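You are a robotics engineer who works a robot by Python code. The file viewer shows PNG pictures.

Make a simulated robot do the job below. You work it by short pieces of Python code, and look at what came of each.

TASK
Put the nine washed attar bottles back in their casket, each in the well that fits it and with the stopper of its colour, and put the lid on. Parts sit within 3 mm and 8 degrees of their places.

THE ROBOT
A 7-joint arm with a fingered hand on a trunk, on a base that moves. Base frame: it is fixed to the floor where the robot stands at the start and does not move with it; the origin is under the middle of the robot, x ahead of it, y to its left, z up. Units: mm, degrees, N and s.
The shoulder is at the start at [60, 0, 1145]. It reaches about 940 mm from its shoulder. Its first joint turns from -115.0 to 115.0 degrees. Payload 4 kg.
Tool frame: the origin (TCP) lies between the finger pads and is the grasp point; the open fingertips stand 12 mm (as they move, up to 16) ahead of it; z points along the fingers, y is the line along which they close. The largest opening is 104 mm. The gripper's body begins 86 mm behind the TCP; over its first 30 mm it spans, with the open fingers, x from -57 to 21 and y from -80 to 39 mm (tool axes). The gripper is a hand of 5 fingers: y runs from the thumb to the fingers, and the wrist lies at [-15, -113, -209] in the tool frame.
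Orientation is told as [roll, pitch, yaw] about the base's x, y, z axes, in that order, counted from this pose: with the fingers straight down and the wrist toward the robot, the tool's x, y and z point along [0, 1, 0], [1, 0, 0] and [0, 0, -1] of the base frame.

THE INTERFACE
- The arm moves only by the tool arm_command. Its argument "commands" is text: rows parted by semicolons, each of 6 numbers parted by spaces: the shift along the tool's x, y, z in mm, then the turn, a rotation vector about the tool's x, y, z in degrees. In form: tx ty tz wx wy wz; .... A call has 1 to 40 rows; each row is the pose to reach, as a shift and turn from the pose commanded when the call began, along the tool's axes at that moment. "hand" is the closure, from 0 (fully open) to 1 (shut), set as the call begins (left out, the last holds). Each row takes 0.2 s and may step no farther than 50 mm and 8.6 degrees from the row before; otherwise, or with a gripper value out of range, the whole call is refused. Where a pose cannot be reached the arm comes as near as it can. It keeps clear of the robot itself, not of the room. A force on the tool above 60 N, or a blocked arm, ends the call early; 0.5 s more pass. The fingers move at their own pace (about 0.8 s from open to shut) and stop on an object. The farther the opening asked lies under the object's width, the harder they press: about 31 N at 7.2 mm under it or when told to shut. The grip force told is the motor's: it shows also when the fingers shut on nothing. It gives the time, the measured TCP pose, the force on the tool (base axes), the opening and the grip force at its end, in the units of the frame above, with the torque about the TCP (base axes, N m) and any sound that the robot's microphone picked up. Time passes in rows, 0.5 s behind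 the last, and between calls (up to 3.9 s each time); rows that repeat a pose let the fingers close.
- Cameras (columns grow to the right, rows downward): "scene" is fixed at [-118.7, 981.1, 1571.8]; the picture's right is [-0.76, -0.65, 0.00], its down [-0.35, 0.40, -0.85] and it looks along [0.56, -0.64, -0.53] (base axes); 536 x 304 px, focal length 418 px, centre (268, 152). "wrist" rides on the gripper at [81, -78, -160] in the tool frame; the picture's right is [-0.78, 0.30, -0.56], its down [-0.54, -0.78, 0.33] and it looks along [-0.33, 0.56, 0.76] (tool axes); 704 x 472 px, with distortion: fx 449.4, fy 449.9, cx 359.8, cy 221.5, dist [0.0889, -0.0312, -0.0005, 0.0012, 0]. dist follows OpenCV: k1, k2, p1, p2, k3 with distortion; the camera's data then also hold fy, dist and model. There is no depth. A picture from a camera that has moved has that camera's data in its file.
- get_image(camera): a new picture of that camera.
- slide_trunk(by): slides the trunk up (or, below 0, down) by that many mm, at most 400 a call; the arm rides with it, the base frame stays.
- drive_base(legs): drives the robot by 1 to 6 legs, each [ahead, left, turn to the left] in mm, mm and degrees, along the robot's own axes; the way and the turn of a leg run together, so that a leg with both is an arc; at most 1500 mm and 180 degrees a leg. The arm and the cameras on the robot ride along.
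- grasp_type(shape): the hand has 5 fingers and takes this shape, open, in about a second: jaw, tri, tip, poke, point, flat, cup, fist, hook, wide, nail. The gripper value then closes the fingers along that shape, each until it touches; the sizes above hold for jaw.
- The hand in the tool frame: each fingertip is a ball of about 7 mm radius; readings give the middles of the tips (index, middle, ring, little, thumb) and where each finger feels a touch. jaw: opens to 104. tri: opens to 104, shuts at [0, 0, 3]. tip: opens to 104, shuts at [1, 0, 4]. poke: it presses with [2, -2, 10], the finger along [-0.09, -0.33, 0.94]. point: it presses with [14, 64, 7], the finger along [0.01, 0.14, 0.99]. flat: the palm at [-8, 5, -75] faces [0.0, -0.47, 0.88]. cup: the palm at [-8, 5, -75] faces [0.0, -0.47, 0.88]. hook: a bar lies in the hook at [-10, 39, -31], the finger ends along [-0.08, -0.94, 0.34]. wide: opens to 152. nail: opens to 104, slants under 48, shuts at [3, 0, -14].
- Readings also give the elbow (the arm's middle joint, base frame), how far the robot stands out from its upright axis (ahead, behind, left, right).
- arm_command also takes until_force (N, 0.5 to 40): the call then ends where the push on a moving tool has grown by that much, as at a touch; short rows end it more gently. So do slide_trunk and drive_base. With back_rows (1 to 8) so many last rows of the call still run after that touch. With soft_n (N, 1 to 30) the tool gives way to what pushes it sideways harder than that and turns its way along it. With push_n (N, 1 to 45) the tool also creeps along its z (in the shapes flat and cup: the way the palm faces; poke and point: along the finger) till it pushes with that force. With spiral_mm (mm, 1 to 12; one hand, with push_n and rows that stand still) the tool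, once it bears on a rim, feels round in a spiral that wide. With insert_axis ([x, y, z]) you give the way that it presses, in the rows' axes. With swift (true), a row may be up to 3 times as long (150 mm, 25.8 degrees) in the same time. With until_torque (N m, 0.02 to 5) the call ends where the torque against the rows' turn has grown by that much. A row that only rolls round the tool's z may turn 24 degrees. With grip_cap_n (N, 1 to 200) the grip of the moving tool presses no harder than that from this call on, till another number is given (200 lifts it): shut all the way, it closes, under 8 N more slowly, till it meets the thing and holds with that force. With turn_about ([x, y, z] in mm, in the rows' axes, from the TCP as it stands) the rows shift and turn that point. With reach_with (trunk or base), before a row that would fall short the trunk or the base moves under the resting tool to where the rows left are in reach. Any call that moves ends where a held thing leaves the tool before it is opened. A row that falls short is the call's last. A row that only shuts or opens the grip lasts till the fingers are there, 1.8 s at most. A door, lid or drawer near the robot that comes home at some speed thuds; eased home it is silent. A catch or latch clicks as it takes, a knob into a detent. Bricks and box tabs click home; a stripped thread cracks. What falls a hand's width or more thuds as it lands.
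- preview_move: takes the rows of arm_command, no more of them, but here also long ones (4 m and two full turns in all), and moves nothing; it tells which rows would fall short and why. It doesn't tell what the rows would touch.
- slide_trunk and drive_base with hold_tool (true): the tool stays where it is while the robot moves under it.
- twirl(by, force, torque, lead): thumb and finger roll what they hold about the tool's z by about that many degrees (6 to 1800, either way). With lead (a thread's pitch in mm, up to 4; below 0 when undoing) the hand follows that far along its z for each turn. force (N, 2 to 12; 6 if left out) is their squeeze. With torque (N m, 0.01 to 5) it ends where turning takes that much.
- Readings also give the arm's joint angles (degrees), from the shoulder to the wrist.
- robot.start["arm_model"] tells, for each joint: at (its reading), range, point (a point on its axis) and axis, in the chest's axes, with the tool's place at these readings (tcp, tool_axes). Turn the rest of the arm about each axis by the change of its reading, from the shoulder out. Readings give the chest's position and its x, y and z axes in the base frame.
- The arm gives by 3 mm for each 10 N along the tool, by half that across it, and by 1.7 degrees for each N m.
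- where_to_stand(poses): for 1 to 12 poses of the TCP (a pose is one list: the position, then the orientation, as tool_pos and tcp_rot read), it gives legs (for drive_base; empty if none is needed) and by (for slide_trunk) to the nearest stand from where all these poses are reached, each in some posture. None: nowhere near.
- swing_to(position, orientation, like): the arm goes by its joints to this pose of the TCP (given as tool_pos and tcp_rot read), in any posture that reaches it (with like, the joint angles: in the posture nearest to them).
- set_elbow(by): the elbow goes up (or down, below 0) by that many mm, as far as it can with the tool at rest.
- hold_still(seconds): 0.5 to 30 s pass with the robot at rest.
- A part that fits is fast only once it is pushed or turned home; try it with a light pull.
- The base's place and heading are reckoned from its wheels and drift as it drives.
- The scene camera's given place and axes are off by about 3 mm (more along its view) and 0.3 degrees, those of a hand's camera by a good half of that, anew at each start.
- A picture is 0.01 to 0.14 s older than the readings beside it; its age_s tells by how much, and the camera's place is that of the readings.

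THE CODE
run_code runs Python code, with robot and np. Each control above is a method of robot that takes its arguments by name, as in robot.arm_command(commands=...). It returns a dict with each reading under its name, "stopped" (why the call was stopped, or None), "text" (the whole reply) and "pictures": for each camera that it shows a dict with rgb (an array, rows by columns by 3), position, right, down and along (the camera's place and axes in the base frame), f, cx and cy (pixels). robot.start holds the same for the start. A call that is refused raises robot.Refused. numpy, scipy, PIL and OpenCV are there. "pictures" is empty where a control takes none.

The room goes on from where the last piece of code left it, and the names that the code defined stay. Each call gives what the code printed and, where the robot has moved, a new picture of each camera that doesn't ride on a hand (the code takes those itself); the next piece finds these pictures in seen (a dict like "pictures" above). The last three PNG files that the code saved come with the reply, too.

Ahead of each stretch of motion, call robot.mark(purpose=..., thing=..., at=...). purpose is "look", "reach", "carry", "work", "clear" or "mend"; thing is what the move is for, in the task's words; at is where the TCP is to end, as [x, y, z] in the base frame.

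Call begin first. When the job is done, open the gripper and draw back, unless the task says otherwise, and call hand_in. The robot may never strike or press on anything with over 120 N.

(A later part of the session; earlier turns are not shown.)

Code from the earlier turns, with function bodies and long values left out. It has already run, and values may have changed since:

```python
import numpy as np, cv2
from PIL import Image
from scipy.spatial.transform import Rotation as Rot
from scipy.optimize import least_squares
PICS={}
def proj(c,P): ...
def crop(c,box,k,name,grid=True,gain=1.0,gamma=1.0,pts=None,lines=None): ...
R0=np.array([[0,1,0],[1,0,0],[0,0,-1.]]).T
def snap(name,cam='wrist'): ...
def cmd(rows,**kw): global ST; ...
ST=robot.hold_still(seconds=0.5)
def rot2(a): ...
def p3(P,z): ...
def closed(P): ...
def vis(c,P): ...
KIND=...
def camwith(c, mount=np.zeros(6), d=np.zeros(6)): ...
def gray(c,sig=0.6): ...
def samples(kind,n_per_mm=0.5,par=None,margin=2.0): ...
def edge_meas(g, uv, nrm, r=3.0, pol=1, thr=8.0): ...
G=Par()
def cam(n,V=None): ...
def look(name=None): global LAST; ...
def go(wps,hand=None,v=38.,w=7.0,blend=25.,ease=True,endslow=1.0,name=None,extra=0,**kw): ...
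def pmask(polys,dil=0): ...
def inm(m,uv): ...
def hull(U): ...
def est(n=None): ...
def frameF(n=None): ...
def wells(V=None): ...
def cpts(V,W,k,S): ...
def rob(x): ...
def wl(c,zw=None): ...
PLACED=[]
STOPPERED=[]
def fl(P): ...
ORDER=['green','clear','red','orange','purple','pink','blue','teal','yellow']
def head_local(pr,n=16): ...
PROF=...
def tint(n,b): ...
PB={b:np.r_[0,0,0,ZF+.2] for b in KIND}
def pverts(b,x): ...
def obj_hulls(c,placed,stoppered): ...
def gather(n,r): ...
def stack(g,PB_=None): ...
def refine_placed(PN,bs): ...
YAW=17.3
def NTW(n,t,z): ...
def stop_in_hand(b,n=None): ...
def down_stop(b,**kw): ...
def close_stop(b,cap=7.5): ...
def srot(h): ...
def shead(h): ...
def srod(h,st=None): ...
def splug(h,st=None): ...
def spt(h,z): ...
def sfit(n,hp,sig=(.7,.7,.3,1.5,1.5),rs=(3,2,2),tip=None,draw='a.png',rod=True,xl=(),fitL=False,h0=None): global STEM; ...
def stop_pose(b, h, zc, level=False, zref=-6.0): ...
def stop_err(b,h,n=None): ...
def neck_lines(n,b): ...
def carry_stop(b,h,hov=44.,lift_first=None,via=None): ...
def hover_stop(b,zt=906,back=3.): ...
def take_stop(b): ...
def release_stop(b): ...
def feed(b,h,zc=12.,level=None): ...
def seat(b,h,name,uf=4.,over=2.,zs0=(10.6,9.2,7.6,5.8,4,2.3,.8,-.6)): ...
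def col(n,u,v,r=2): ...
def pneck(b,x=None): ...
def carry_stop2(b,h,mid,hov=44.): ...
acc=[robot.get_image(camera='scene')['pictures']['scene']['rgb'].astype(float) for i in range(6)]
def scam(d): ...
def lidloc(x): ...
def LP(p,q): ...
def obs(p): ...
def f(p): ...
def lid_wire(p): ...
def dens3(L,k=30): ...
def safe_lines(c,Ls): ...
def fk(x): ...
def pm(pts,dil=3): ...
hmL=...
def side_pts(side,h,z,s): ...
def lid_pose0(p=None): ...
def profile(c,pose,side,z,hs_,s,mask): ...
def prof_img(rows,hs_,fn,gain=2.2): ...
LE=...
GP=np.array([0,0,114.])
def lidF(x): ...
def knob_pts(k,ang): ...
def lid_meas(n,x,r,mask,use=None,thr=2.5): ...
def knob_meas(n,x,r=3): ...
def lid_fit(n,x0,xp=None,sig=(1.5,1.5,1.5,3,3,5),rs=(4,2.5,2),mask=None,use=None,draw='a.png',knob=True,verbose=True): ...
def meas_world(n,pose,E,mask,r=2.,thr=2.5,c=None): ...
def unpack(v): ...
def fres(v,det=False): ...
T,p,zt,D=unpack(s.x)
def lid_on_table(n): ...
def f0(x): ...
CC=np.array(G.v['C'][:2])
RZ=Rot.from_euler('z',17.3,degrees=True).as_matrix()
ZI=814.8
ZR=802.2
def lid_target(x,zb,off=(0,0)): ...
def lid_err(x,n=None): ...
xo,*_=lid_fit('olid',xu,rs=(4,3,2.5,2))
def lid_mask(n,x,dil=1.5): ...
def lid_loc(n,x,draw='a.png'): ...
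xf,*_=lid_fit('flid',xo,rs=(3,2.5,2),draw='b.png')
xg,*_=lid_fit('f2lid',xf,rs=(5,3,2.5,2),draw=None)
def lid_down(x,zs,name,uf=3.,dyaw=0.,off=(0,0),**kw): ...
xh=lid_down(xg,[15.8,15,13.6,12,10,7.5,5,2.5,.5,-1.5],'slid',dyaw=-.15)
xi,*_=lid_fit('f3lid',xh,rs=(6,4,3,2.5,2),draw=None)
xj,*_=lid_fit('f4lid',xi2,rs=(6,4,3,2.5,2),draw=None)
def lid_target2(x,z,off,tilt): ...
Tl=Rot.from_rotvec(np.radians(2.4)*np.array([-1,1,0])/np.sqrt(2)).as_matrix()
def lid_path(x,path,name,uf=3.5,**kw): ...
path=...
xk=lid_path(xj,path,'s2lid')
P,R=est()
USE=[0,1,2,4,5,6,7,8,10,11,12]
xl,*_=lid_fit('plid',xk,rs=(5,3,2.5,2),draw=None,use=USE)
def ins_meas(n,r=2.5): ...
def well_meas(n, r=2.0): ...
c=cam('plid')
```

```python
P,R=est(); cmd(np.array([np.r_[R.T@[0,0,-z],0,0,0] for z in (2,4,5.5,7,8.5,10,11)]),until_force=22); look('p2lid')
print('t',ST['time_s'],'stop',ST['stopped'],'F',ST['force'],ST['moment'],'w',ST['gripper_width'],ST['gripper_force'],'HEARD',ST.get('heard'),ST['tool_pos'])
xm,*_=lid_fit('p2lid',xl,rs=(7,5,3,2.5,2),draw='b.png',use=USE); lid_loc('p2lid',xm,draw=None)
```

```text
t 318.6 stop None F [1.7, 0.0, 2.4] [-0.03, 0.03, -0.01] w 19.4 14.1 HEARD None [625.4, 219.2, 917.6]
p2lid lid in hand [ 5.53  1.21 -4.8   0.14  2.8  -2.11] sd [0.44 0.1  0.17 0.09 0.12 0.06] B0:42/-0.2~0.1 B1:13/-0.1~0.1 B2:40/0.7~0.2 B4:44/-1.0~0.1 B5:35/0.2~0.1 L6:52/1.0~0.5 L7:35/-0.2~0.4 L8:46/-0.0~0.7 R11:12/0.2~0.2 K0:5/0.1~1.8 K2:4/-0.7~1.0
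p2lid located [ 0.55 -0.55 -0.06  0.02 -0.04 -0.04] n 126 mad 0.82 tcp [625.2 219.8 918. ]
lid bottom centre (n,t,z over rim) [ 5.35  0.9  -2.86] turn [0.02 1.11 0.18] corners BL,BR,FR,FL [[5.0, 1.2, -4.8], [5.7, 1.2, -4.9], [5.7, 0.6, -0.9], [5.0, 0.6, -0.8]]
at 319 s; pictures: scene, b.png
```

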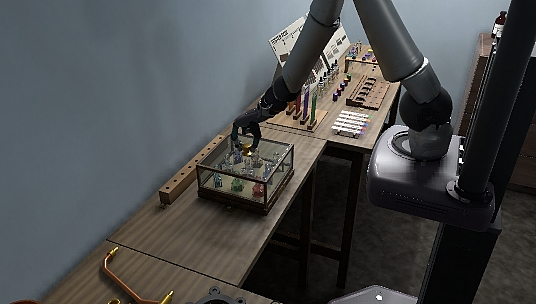

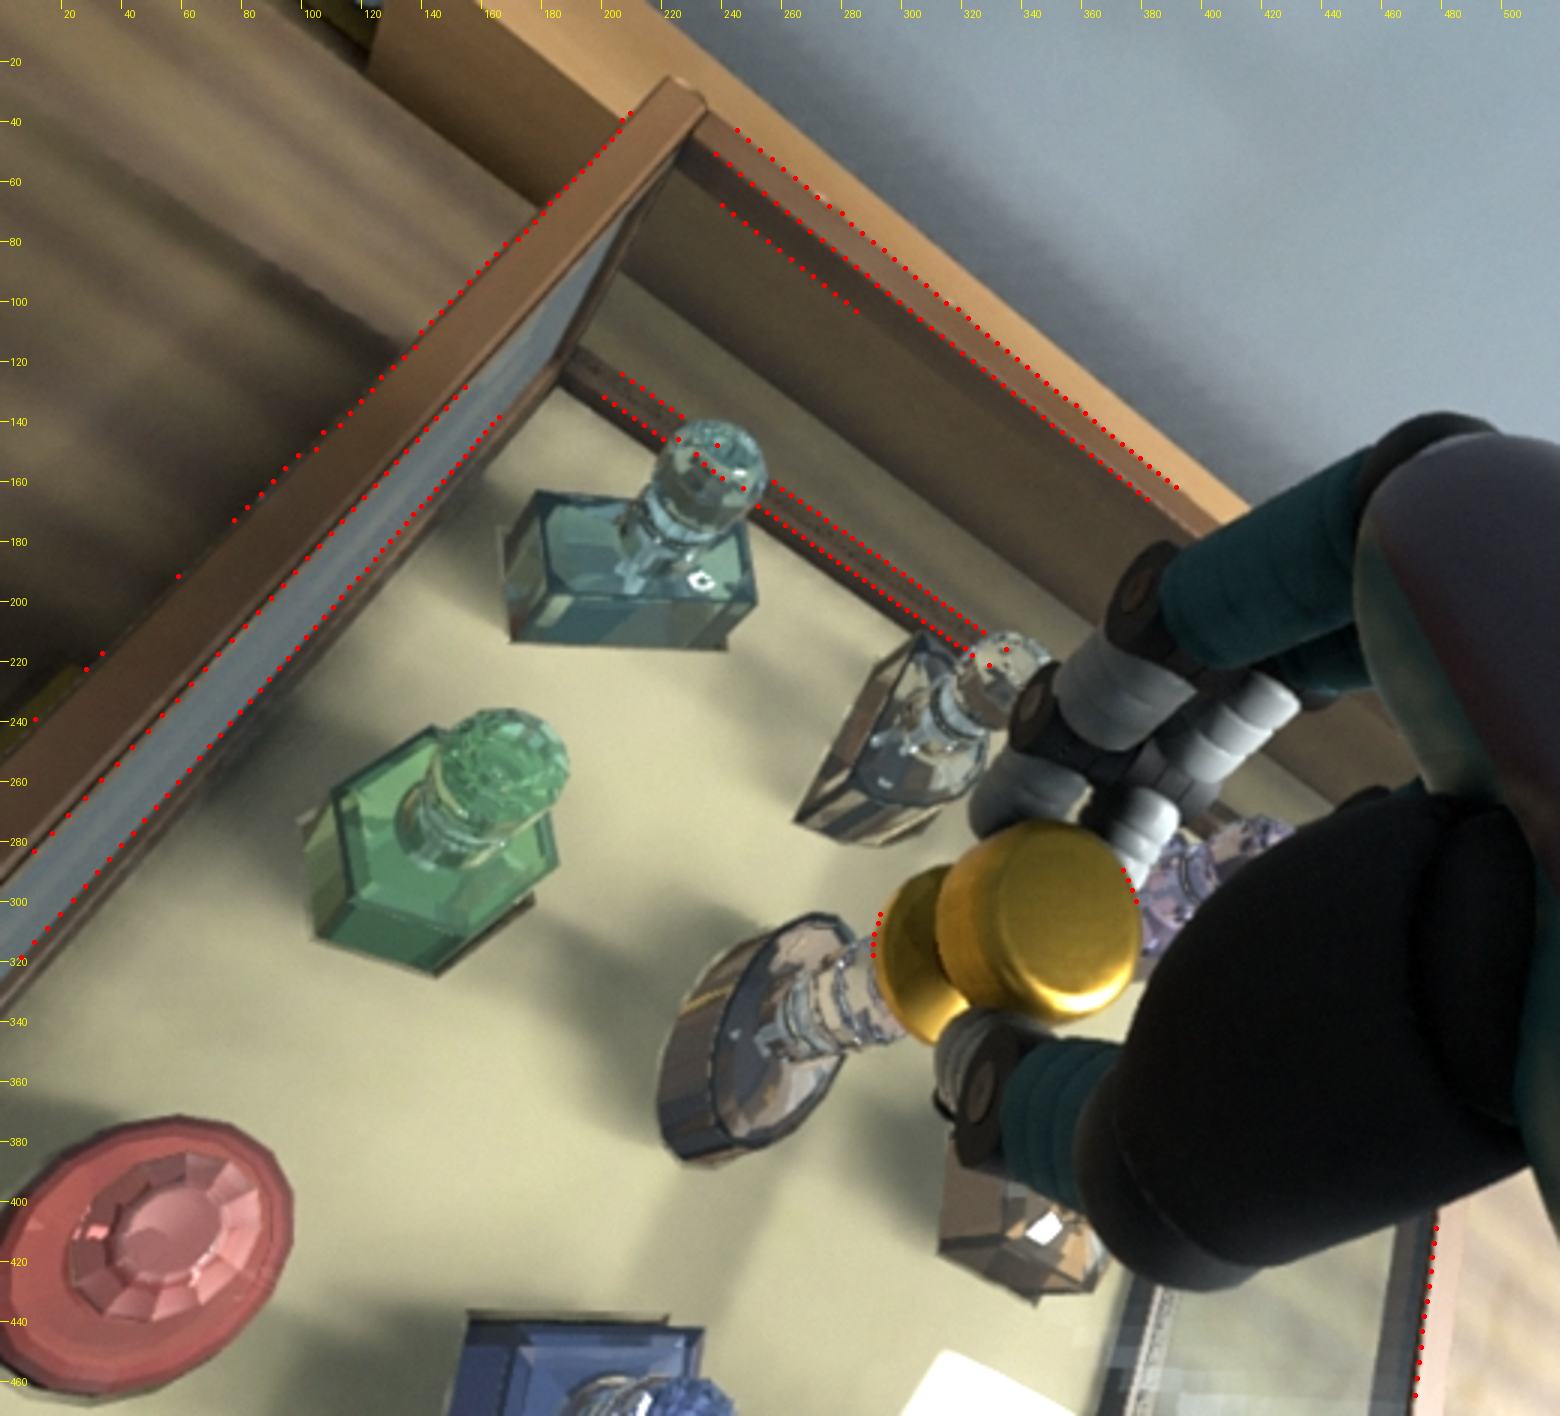

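```python
print(ST['text'])
def carry_over(x,n0,n1):
    P0,F0=frameF(n0); P1,F1=frameF(n1); O,Rl=lidF(x); Ow=P0+F0@O; Rw=F0@Rl
    return np.r_[F1.T@(Ow+Rw@GP-P1),np.degrees(Rot.from_matrix(F1.T@Rw).as_rotvec())]
x0=carry_over(xl,'plid','p2lid'); print(x0.round(2))
xm,*_=lid_fit('p2lid',x0,rs=(3,2.5,2),draw='b.png',use=USE); lid_loc('p2lid',xm,draw=None)
```

```text
time_s: 318.6
tool_pos: [625.4, 219.2, 917.6]
tcp_rot: [-0.1, -1.6, 19.6]
force: [1.7, 0.0, 2.4]
moment: [-0.03, 0.03, -0.01]
gripper_width: 19.4
gripper_force: 14.1
shape: tri
fingertips: [[7.2, 15.3, 4.0], [-9.2, 15.5, 3.9], [-24.9, -5.6, -65.5], [-37.2, -4.9, -71.0], [-2.2, -19.4, 3.0]]
touch: [[6.5, 11.7, 1.6], [-5.6, 12.6, 1.8], -, -, [-1.2, -14.2, 2.0]]
joint angles: [-11.8, 34.9, -18.7, 119.7, -43.9, -17.0, 45.0]
elbow: [349.1, 182.3, 1430.0]
joints allow a turn about the tool's z of: [210.0, -340.0]
trunk travel left (down, up): [-723.0, 267.0]
robot x, y, heading: [117.7, 65.3, 17.6]
stands out: [584.0, 276.0, 276.0, 276.0]
chest position: [119.4, 65.6, 1143.6]
chest axes: [[0.9523, 0.3052, -0.0006], [-0.3052, 0.9523, -0.0006], [0.0004, 0.0007, 1.0]]
[-1.89  0.45  0.79  0.09  1.81 -2.05]
p2lid lid in hand [-2.12  0.73  1.06 -0.06  1.71 -2.09] sd [0.21 0.06 0.09 0.05 0.07 0.06] B0:41/0.1~0.1 B1:15/-0.1~0.1 B2:34/0.1~0.1 B4:42/-0.1~0.0 B5:35/-0.0~0.1 L6:50/0.2~0.2 L7:33/-0.4~0.1 L8:39/0.3~0.4 R10:12/-0.0~0.1 R11:8/0.4~0.2 R12:7/-0.0~0.0 K0:13/0.0~0.2 K2:6/-0.2~0.1
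p2lid located [ 0.43 -0.6   0.15  0.02 -0.03 -0.03] n 128 mad 0.83 tcp [625.1 219.8 918.2]
lid bottom centre (n,t,z over rim) [-0.41 -0.23  2.95] turn [-0.16  0.02  0.21] corners BL,BR,FR,FL [[-0.8, 0.2, 2.6], [-0.0, 0.2, 3.2], [-0.0, -0.6, 3.3], [-0.8, -0.6, 2.7]]
at 319 s; pictures: b.png
```

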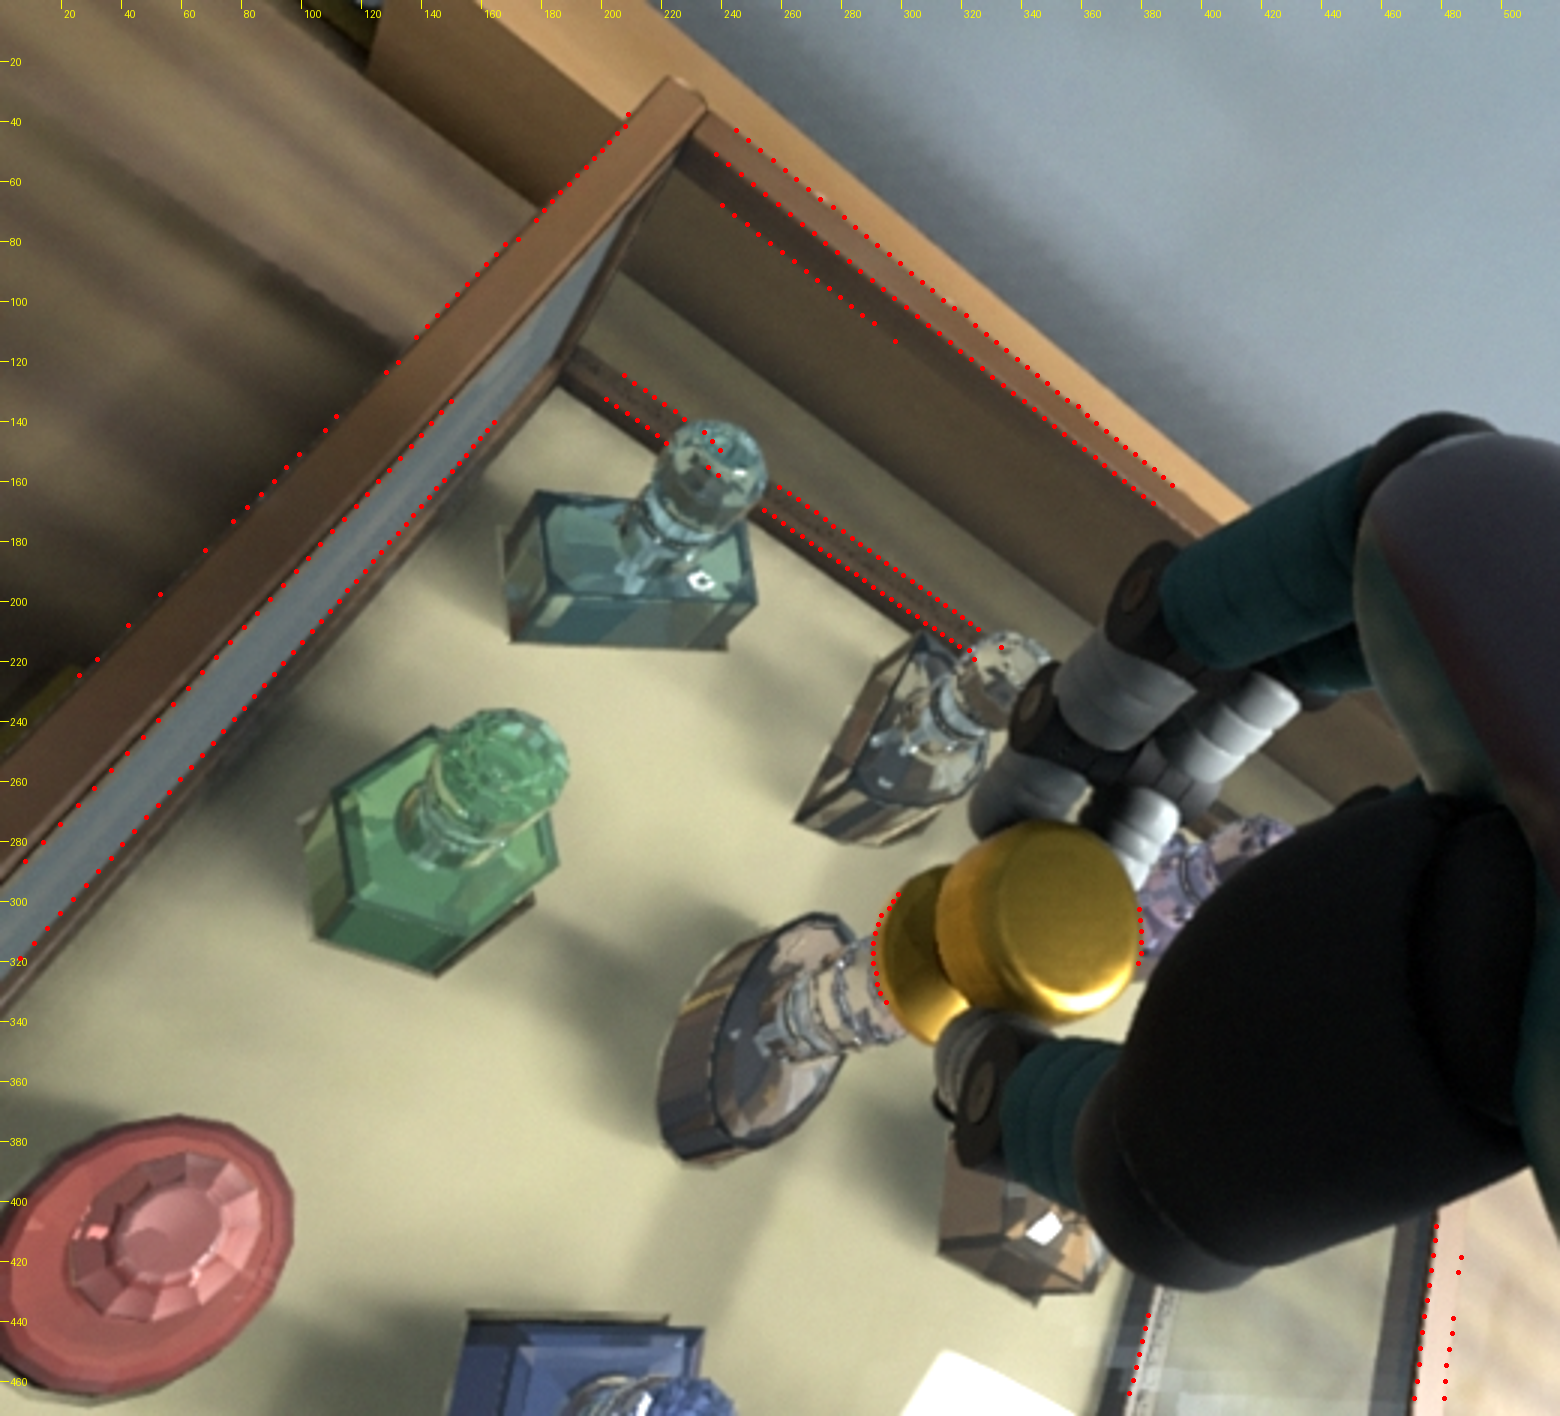

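```python
def fixed_meas(n,x,r):
    c=cam(n); H=obj_hulls(c,PLACED,STOPPERED); P,F=frameF(n); O,Rl=lidF(x); zb=(P+F@O)[2]
    glare=cv2.dilate((PICS[n]['rgb'].min(2)>235).astype(np.uint8),np.ones((7,7),np.uint8))
    base=np.maximum(hmL,glare); out=[]
    lm=lid_mask(n,x,dil=2.5) if zb>ZI-3 else base
    allm=np.maximum(np.maximum(lm,base),pmask([h for b_ in H for h in H[b_]],4)); g=gray(PICS[n])
    for side,rg in (('L',(-60,98)),('B',(-100,98)),('R',(-60,60))):
        if side=='L' and zb<ZI-3: continue
        o=meas_world(n,(np.r_[CC,0],RZ),(side,102.28,ZI,rg,-1),allm,r=r,thr=6)
        if o is not None: out.append((side,side_pts(side,102.28,ZI,o[0])@RZ.T+np.r_[CC,0],o[1],o[2]))
    W=wells()
    for b_ in PLACED:
        k=KIND[b_]; S=samples(k,par=W[k],n_per_mm=.5); Q,tn,ow=cpts(G.v,W,k,S)
        V=pverts(b_,PB[b_]); V=V[:len(V)//2].copy(); V2=pverts(b_,PB[b_])[len(V):]; V[:,2]=ZI
        hb=pmask([hull(proj(c,np.r_[V,V2])),H[b_][1]],0)
        toward=((c['position'][:2]-Q[:,:2])*ow).sum(1)/np.linalg.norm(c['position'][:2]-Q[:,:2],axis=1)>.35
        uv=proj(c,Q); tv=proj(c,Q+p3(tn,0)*.5)-uv; tv/=np.linalg.norm(tv,axis=1,keepdims=True); nv=np.c_[tv[:,1],-tv[:,0]]; nv*=np.sign(((proj(c,Q+p3(ow,0)*.5)-uv)*nv).sum(1))[:,None]
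        ok=toward&vis(c,Q)&(uv[:,0]>5)&(uv[:,1]<466); ok[ok]&=~inm(base,uv[ok])
        if b_ in('red','blue') or ok.sum()<3: continue
        e,kk,_,_=edge_meas(g,uv[ok],nv[ok],r,1,6); out.append((b_,Q[ok][kk],e[kk],nv[ok][kk]))
    return out
RES={}
for n,x in (('olid',xo),('flid',xf),('f2lid',xg),('slid',xh),('f3lid',xi),('f4lid',xj),('s2lid',xk),('plid',xl),('p2lid',xm)):
    for r in (2.5,2):
        M=fixed_meas(n,x,r)
        def f(d,det=False):
            cc=camwith(PICS[n],G.v['mount'],d); y=[((proj(cc,Q)-e)*nv).sum(1) for k,Q,e,nv in M]
            return y if det else np.r_[np.concatenate([rob(a/.5)*min(1,np.sqrt(10/len(a))) for a in y]),d/np.array([1.2]*3+[.08]*3)]
        s=least_squares(f,G.v['d'+n]); G.v['d'+n]=s.x
    x2,*_=lid_fit(n,x,rs=(2,),draw=None,use=[0,2,4,6,7,10,11,12],verbose=False)
    print(n,s.x.round(2),'sdz',np.sqrt(np.linalg.inv(s.jac.T@s.jac)[2,2]).round(2),' '.join('%s:%d/%.1f'%(m[0],len(a),np.median(a)) for m,a in zip(M,f(s.x,True)))); RES[n]=lid_err(x2,n)
crop(PICS[n],(0,100,440,472),3,'a.png',gain=1.4,pts=np.concatenate([m[2] for m in M]))
```

```text
olid [-0.05  0.35 -0.32  0.01  0.03  0.1 ] sdz 0.3 L:12/0.1 B:24/-0.3 R:7/0.1 orange:12/-0.6 pink:11/-0.1 green:9/0.0 teal:26/-0.0 clear:25/-0.1
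lid bottom centre (n,t,z over rim) [ 0.23 -1.81 37.34] turn [-0.42  0.66  0.42] corners BL,BR,FR,FL [[-0.5, -1.1, 35.4], [1.0, -1.1, 36.9], [1.0, -2.6, 39.3], [-0.5, -2.6, 37.8]]
flid [ 0.31  0.79  0.31  0.   -0.   -0.  ] sdz 0.35 L:60/0.1 orange:12/-0.2 pink:10/0.0 green:9/-0.2 teal:26/0.2 clear:25/-0.1
lid bottom centre (n,t,z over rim) [-0.04  3.93 16.37] turn [0.94 0.05 3.2 ] corners BL,BR,FR,FL [[-6.0, 9.5, 18.0], [5.6, 9.9, 14.6], [5.9, -1.7, 14.7], [-5.7, -2.0, 18.1]]
f2lid [-0.06  0.61  0.2   0.02  0.04  0.11] sdz 0.35 L:18/0.1 B:25/-0.4 orange:10/-0.3 pink:11/-0.2 green:8/-0.1 teal:23/-0.0 clear:26/-0.2
lid bottom centre (n,t,z over rim) [ 1.08  0.31 16.57] turn [-0.06 -0.34 -0.68] corners BL,BR,FR,FL [[2.3, -0.9, 17.1], [-0.2, -0.9, 17.3], [-0.1, 1.5, 16.1], [2.3, 1.5, 15.8]]
slid [-0.33  0.39  0.51  0.06  0.02  0.07] sdz 0.35 L:27/0.2 B:22/-0.4 orange:10/-0.6 pink:11/-0.1 green:9/-0.2 teal:22/0.1 clear:26/-0.3
lid bottom centre (n,t,z over rim) [-0.08  1.6  14.  ] turn [ 0.03 -0.17 -3.35] corners BL,BR,FR,FL [[5.8, -4.6, 14.4], [-6.3, -4.3, 14.2], [-5.9, 7.8, 13.6], [6.1, 7.5, 13.8]]
f3lid [ 1.23 -0.03 -0.08 -0.01 -0.03  0.03] sdz 0.44 orange:11/-0.3 pink:10/0.1 green:9/-0.2 teal:24/0.1 clear:24/-0.1
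lid bottom centre (n,t,z over rim) [-2.   -0.98 16.27] turn [ 0.11  1.39 -0.29] corners BL,BR,FR,FL [[-1.5, -1.5, 14.0], [-2.6, -1.5, 13.6], [-2.5, -0.5, 18.6], [-1.4, -0.5, 19.0]]
f4lid [ 1.6   0.09  0.07 -0.02 -0.03  0.01] sdz 0.47 orange:11/-0.2 pink:10/0.1 green:9/-0.3 teal:24/0.0 clear:22/-0.1
lid bottom centre (n,t,z over rim) [ 0.1  -1.55 15.07] turn [-0.42  0.43  1.12] corners BL,BR,FR,FL [[-1.9, 0.4, 13.5], [2.1, 0.5, 15.0], [2.1, -3.5, 16.6], [-1.9, -3.6, 15.1]]
s2lid [ 1.07 -0.57  0.25  0.07 -0.03  0.07] sdz 0.3 B:25/-0.3 R:8/0.1 orange:11/-0.2 pink:10/0.0 green:10/-0.4 teal:25/-0.1 clear:24/-0.1
lid bottom centre (n,t,z over rim) [ 0.37 -0.37  2.15] turn [-0.11  0.2   0.37] corners BL,BR,FR,FL [[-0.3, 0.3, 1.6], [1.0, 0.3, 2.0], [1.0, -1.0, 2.7], [-0.3, -1.0, 2.3]]
plid [ 0.93 -0.71  0.29  0.04 -0.02  0.08] sdz 0.3 B:24/-0.3 R:8/0.1 orange:11/-0.2 pink:10/-0.0 green:9/-0.4 teal:25/-0.1 clear:24/-0.1
lid bottom centre (n,t,z over rim) [ 0.36 -0.4   2.15] turn [-0.1   0.16  0.4 ] corners BL,BR,FR,FL [[-0.4, 0.3, 1.7], [1.1, 0.3, 2.0], [1.1, -1.1, 2.6], [-0.3, -1.1, 2.3]]
p2lid [ 1.44 -0.41 -0.86  0.04 -0.    0.07] sdz 0.31 B:25/-0.3 R:8/0.0 orange:11/-0.4 pink:10/0.0 green:9/-0.6 teal:25/-0.1 clear:25/-0.1
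lid bottom centre (n,t,z over rim) [ 0.43 -0.43  1.94] turn [-0.23  0.09  0.35] corners BL,BR,FR,FL [[-0.2, 0.2, 1.4], [1.1, 0.2, 2.2], [1.1, -1.1, 2.5], [-0.2, -1.1, 1.7]]
at 319 s; pictures: a.png
```

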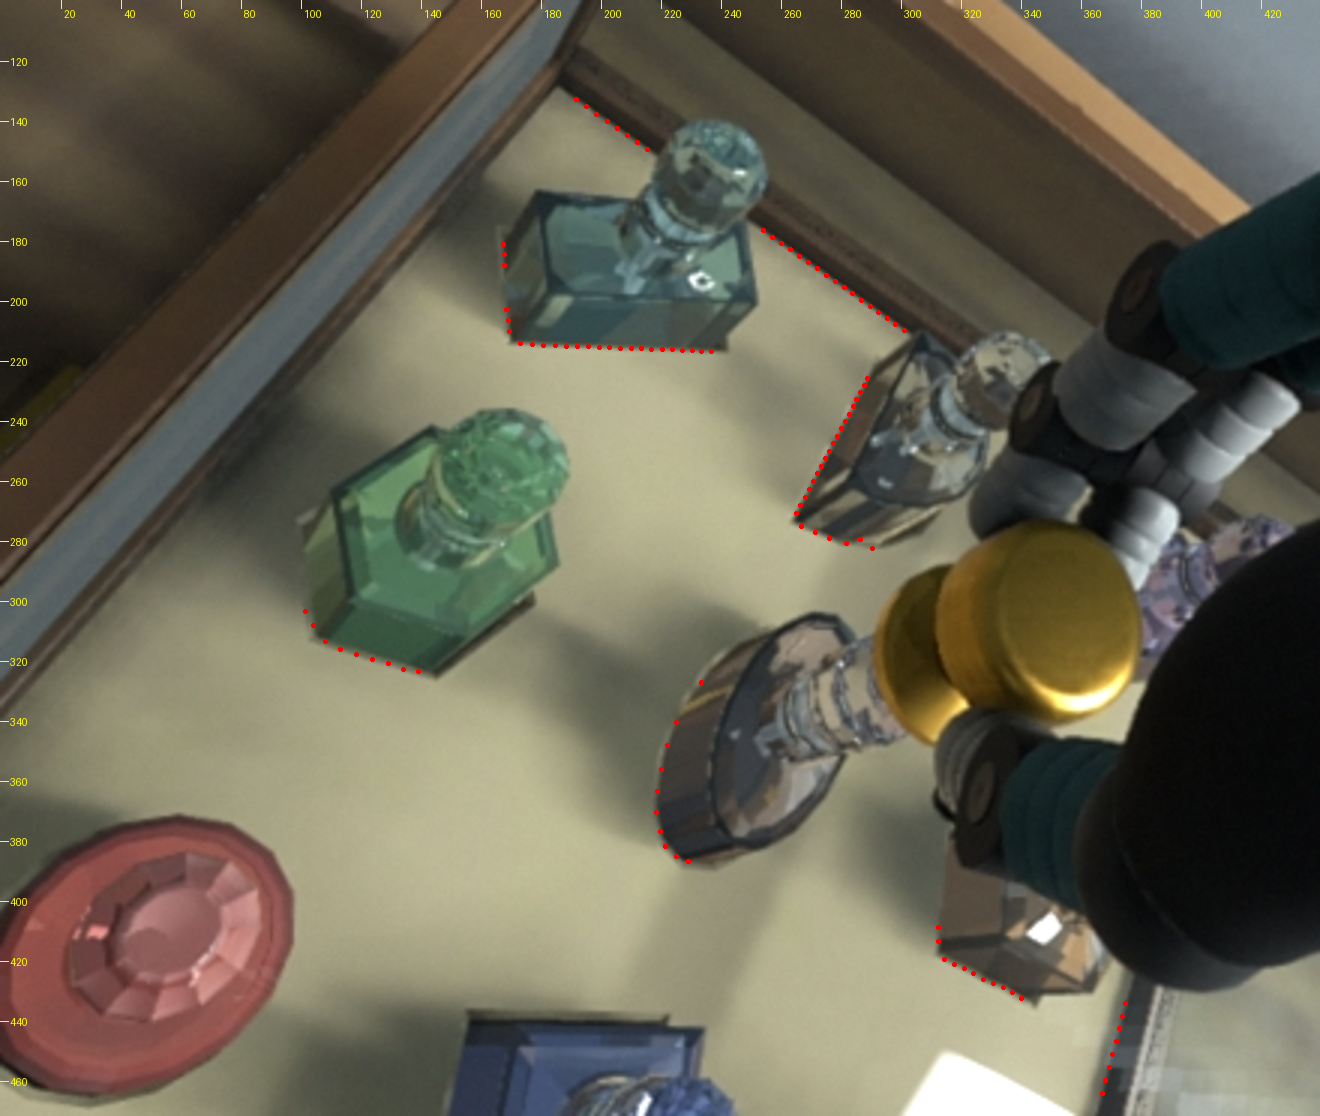

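```python
P,R=est(); E=NTW(560,-20,1020)
robot.mark(purpose='clear',thing='lid',at=fl(E))
cmd(np.zeros((1,6)),hand=0.5); look('rlid'); print(ST['gripper_width'],ST['force'],ST['touch'],ST.get('heard'))
assert ST['gripper_width']>45
P,R=est()
go([([P[0],P[1],975],R),(E,YAW)],blend=22,name='end',hand=0.3)
print(ST.get('heard'))
crop(PICS['end'],(0,0,704,472),2,'a.png',gain=1.3)
acc=[robot.get_image(camera='scene')['pictures']['scene']['rgb'].astype(float) for i in range(4)]
crop(np.mean(acc,0),(180,110,310,230),10,'b.png',gain=1.6)
```

```text
Traceback (most recent call last):
  File "code167", line 3, in <module>
    cmd(np.zeros((1,6)),hand=0.5); look('rlid'); print(ST['gripper_width'],ST['force'],ST['touch'],ST.get('heard'))
                                                                                       ~~^^^^^^^^^
KeyError: 'touch'
at 321 s; pictures: scene
```

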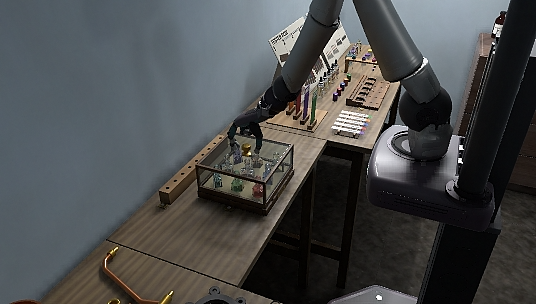

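```python
print(ST['gripper_width'],ST['force'],ST.get('heard'),ST['tool_pos'])
assert ST['gripper_width']>45
P,R=est()
go([([P[0],P[1],975],R),(E,YAW)],blend=22,name='end',hand=0.3)
print(ST.get('heard'))
crop(PICS['end'],(0,0,704,472),2,'a.png',gain=1.3)
acc=[robot.get_image(camera='scene')['pictures']['scene']['rgb'].astype(float) for i in range(4)]
crop(np.mean(acc,0),(180,110,310,230),10,'b.png',gain=1.6)
```

```text
52.9 [-1.4, 0.2, 0.1] None [625.9, 219.5, 917.5]
end rows 7 t 323.0 est [ 538.8  146.8 1017.1] [-0.32  0.24 17.7 ] err [-1.8 -0.6 -2.9] read [538.1, 147.9, 1018.0] F [0.6, 0.0, -0.6] w 73.4 0.2 stop None
None
at 323 s; pictures: scene, a.png, b.png
```

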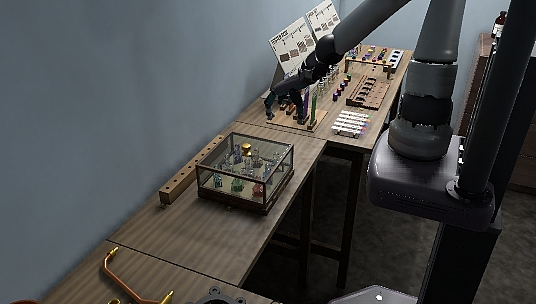

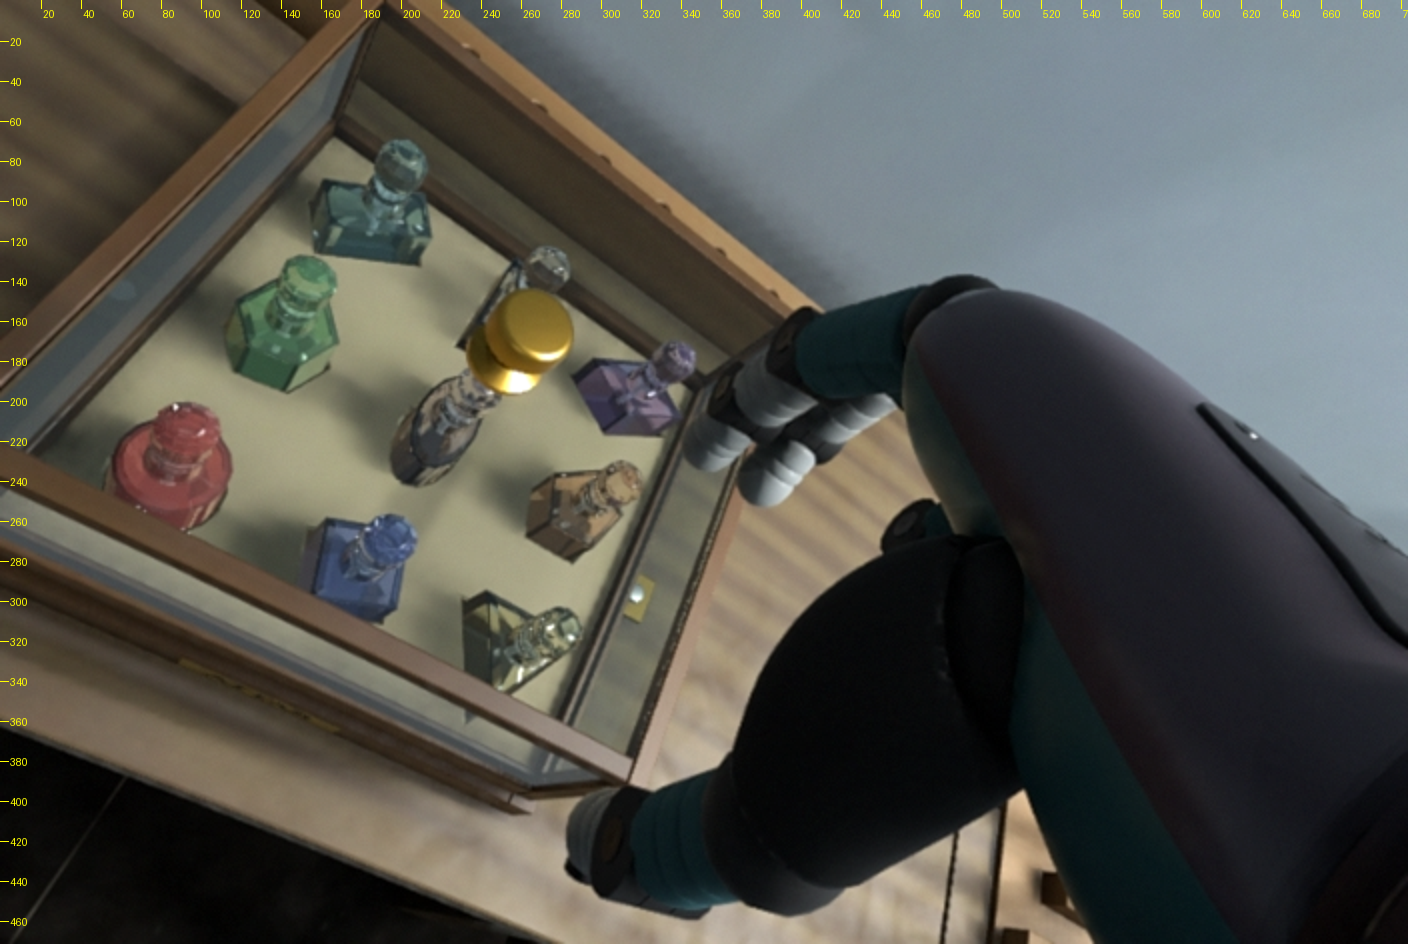

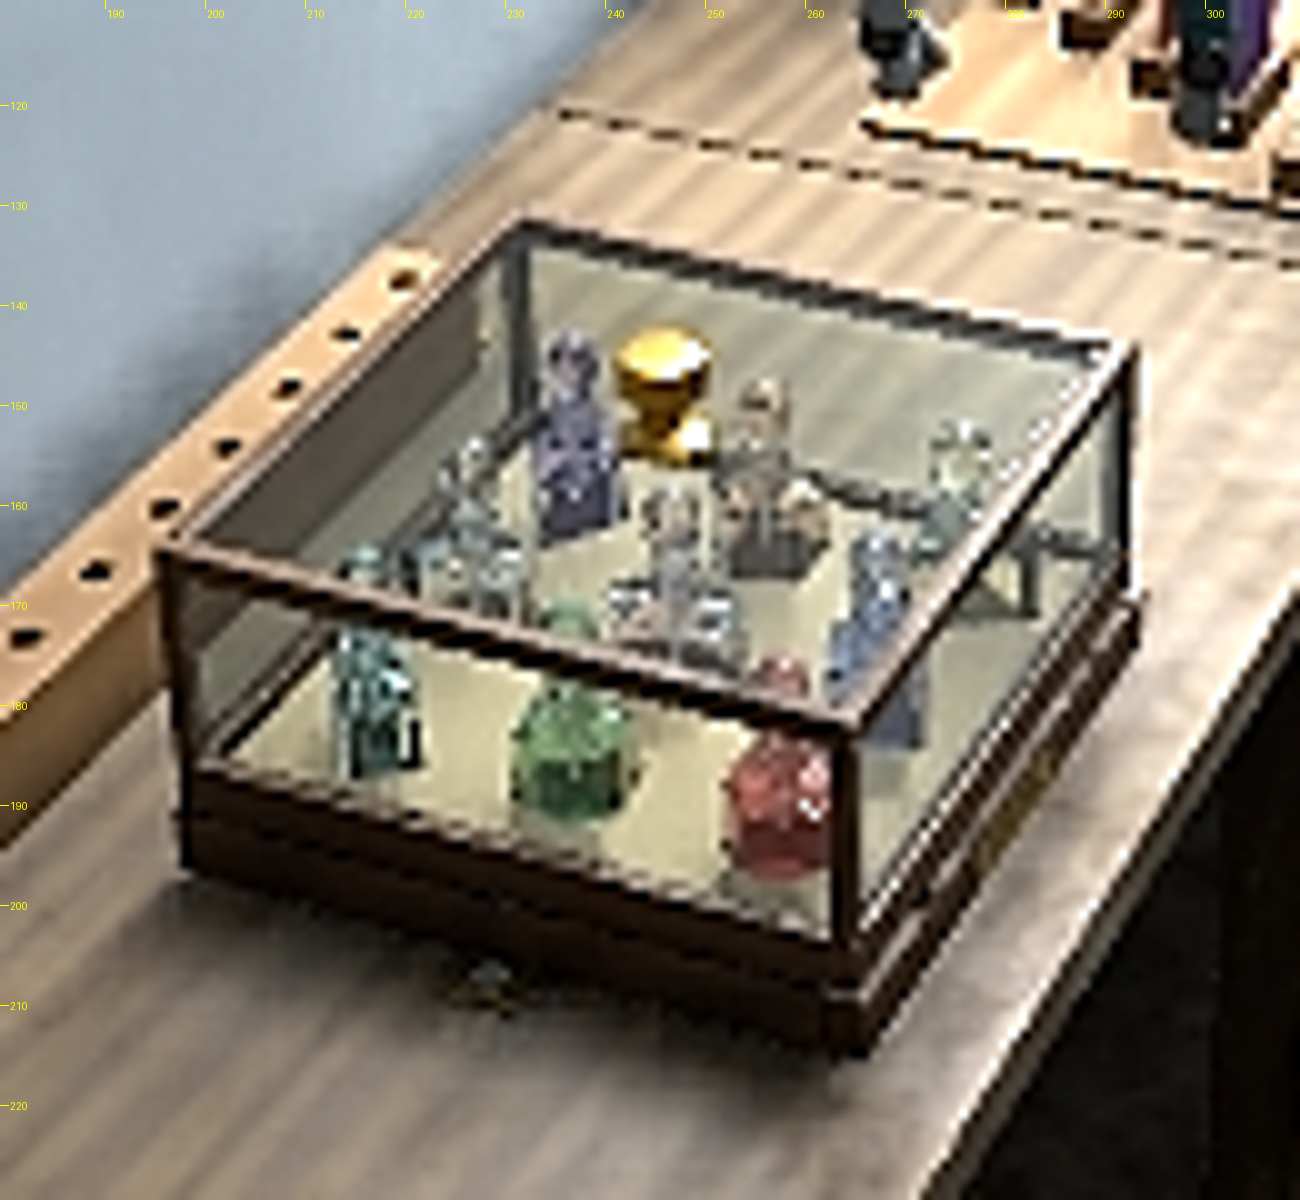

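```python
hmE=pm([(338,225),(355,180),(380,165),(398,150),(455,140),(490,132),(704,230),(704,472),(545,472),(508,394),(440,440),(400,460),(330,464),(278,440),(280,398),(365,372),(375,330),(440,275),(385,258)],4)
def fixed_meas2(n,r):
    c=cam(n); H=obj_hulls(c,PLACED,STOPPERED); g=gray(PICS[n]); W=wells(); out=[]
    base=np.maximum(hmE,pm([(230,140),(290,140),(290,200),(230,200)],2))
    P,F=frameF(n); bar=pmask([hull(proj(c,np.array([(-112,-112,94),(-112,112,94),(-103,112,94),(-103,-112,94),(-103,112,84),(-103,-112,84),(-112,112,84),(-112,-112,84)])@RZ.T+np.r_[CC,804]))],3)
    base=np.maximum(base,bar); allm=np.maximum(base,pmask([h for b_ in H for h in H[b_]],4))
    for side,rg in (('L',(-70,98)),('B',(-100,98)),('R',(-70,90))):
        o=meas_world(n,(np.r_[CC,0],RZ),(side,102.28,ZI,rg,-1),allm,r=r,thr=6)
        if o is not None: out.append((side,side_pts(side,102.28,ZI,o[0])@RZ.T+np.r_[CC,0],o[1],o[2]))
    for b_ in PLACED:
        k=KIND[b_]; S=samples(k,par=W[k],n_per_mm=.5); Q,tn,ow=cpts(G.v,W,k,S)
        toward=((c['position'][:2]-Q[:,:2])*ow).sum(1)/np.linalg.norm(c['position'][:2]-Q[:,:2],axis=1)>.35
        uv=proj(c,Q); tv=proj(c,Q+p3(tn,0)*.5)-uv; tv/=np.linalg.norm(tv,axis=1,keepdims=True); nv=np.c_[tv[:,1],-tv[:,0]]; nv*=np.sign(((proj(c,Q+p3(ow,0)*.5)-uv)*nv).sum(1))[:,None]
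        ok=toward&vis(c,Q); ok[ok]&=~inm(base,uv[ok])
        if ok.sum()<3: continue
        e,kk,_,_=edge_meas(g,uv[ok],nv[ok],r,1,6)
        if kk.sum(): out.append((b_,Q[ok][kk],e[kk],nv[ok][kk]))
    return out
n='end'; G.v['d'+n]=np.zeros(6)
for r in (4,2.5,2):
    M=fixed_meas2(n,r)
    def f(d,det=False):
        cc=camwith(PICS[n],G.v['mount'],d); y=[((proj(cc,Q)-e)*nv).sum(1) for k,Q,e,nv in M]
        return y if det else np.r_[np.concatenate([rob(a/(.5 if r<3 else 1.2))*min(1,np.sqrt(10/len(a))) for a in y]),d/np.array([1.2]*3+[.08]*3)]
    s=least_squares(f,G.v['d'+n]); G.v['d'+n]=s.x
print(s.x.round(2),' '.join('%s:%d/%.1f'%(m[0],len(a),np.median(a)) for m,a in zip(M,f(s.x,True))))
LE_keep=[list(e) for e in LE]
LE[:]=[['B',*T['ti'],(-95,98),1],['B',*T['to'],(-95,98),1],['B',*T['bt'],(-95,95),1],['L',*T['gl'],(-70,85),1],['L',*T['tu'],(-90,40),-1],['L',*T['to'],(-90,100),0],['R',*T['to'],(-100,40),0],['R',*T['ti'],(-100,40),1],['F',*T['to'],(-100,70),0],['F',*T['ti'],(-100,70),-1]]
x0=carry_over(xm,'p2lid','end'); xe,M2,_,_=lid_fit('end',x0,rs=(4,2.5,2),mask=hmE,knob=False,draw=None); lid_err(xe,'end'); LE[:]=LE_keep
c=cam('end'); L=[]
for k in ORDER:
    V=head_local(PROF)+pneck(k); L+=[proj(c,closed(V[i*16:i*16+16])) for i in (3,)]
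crop(PICS['end'],(0,0,400,420),4,'a.png',gain=1.5,lines=L,pts=np.concatenate([m[2] for m in M2]))
now=np.mean(acc,0); s0=PICS['s0']['rgb'].astype(float)
Image.fromarray(np.vstack([np.array(crop(a,(0,0,536,304),3,None,gain=1.4,grid=False)) for a in (s0,now)])).save('b.png')
```

```text
[ 0.05 -0.31  0.06  0.1   0.01  0.01] L:57/0.2 B:33/-0.3 R:48/0.1 blue:3/-0.1 orange:12/-0.2 pink:9/-0.2 green:18/-0.4 yellow:13/0.1 teal:25/0.2 purple:21/-0.0
end lid in hand [104.91  44.98 -98.16   0.7   -0.18  -0.08] sd [0.08 0.13 0.17 0.09 0.06 0.06] B0:77/0.2~0.1 B1:75/-0.2~0.0 B2:50/0.0~0.1 L3:62/0.0~0.2 L4:14/-1.8~0.1 L5:64/0.3~0.2 R6:20/0.5~0.3 R7:42/-0.5~0.2 F8:66/-0.1~0.1 F9:30/0.2~0.3
lid bottom centre (n,t,z over rim) [1.14 0.76 1.91] turn [0.34 0.14 0.29] corners BL,BR,FR,FL [[0.6, 1.3, 2.3], [1.7, 1.3, 1.0], [1.7, 0.2, 1.5], [0.6, 0.2, 2.8]]
at 323 s; pictures: a.png, b.png
```

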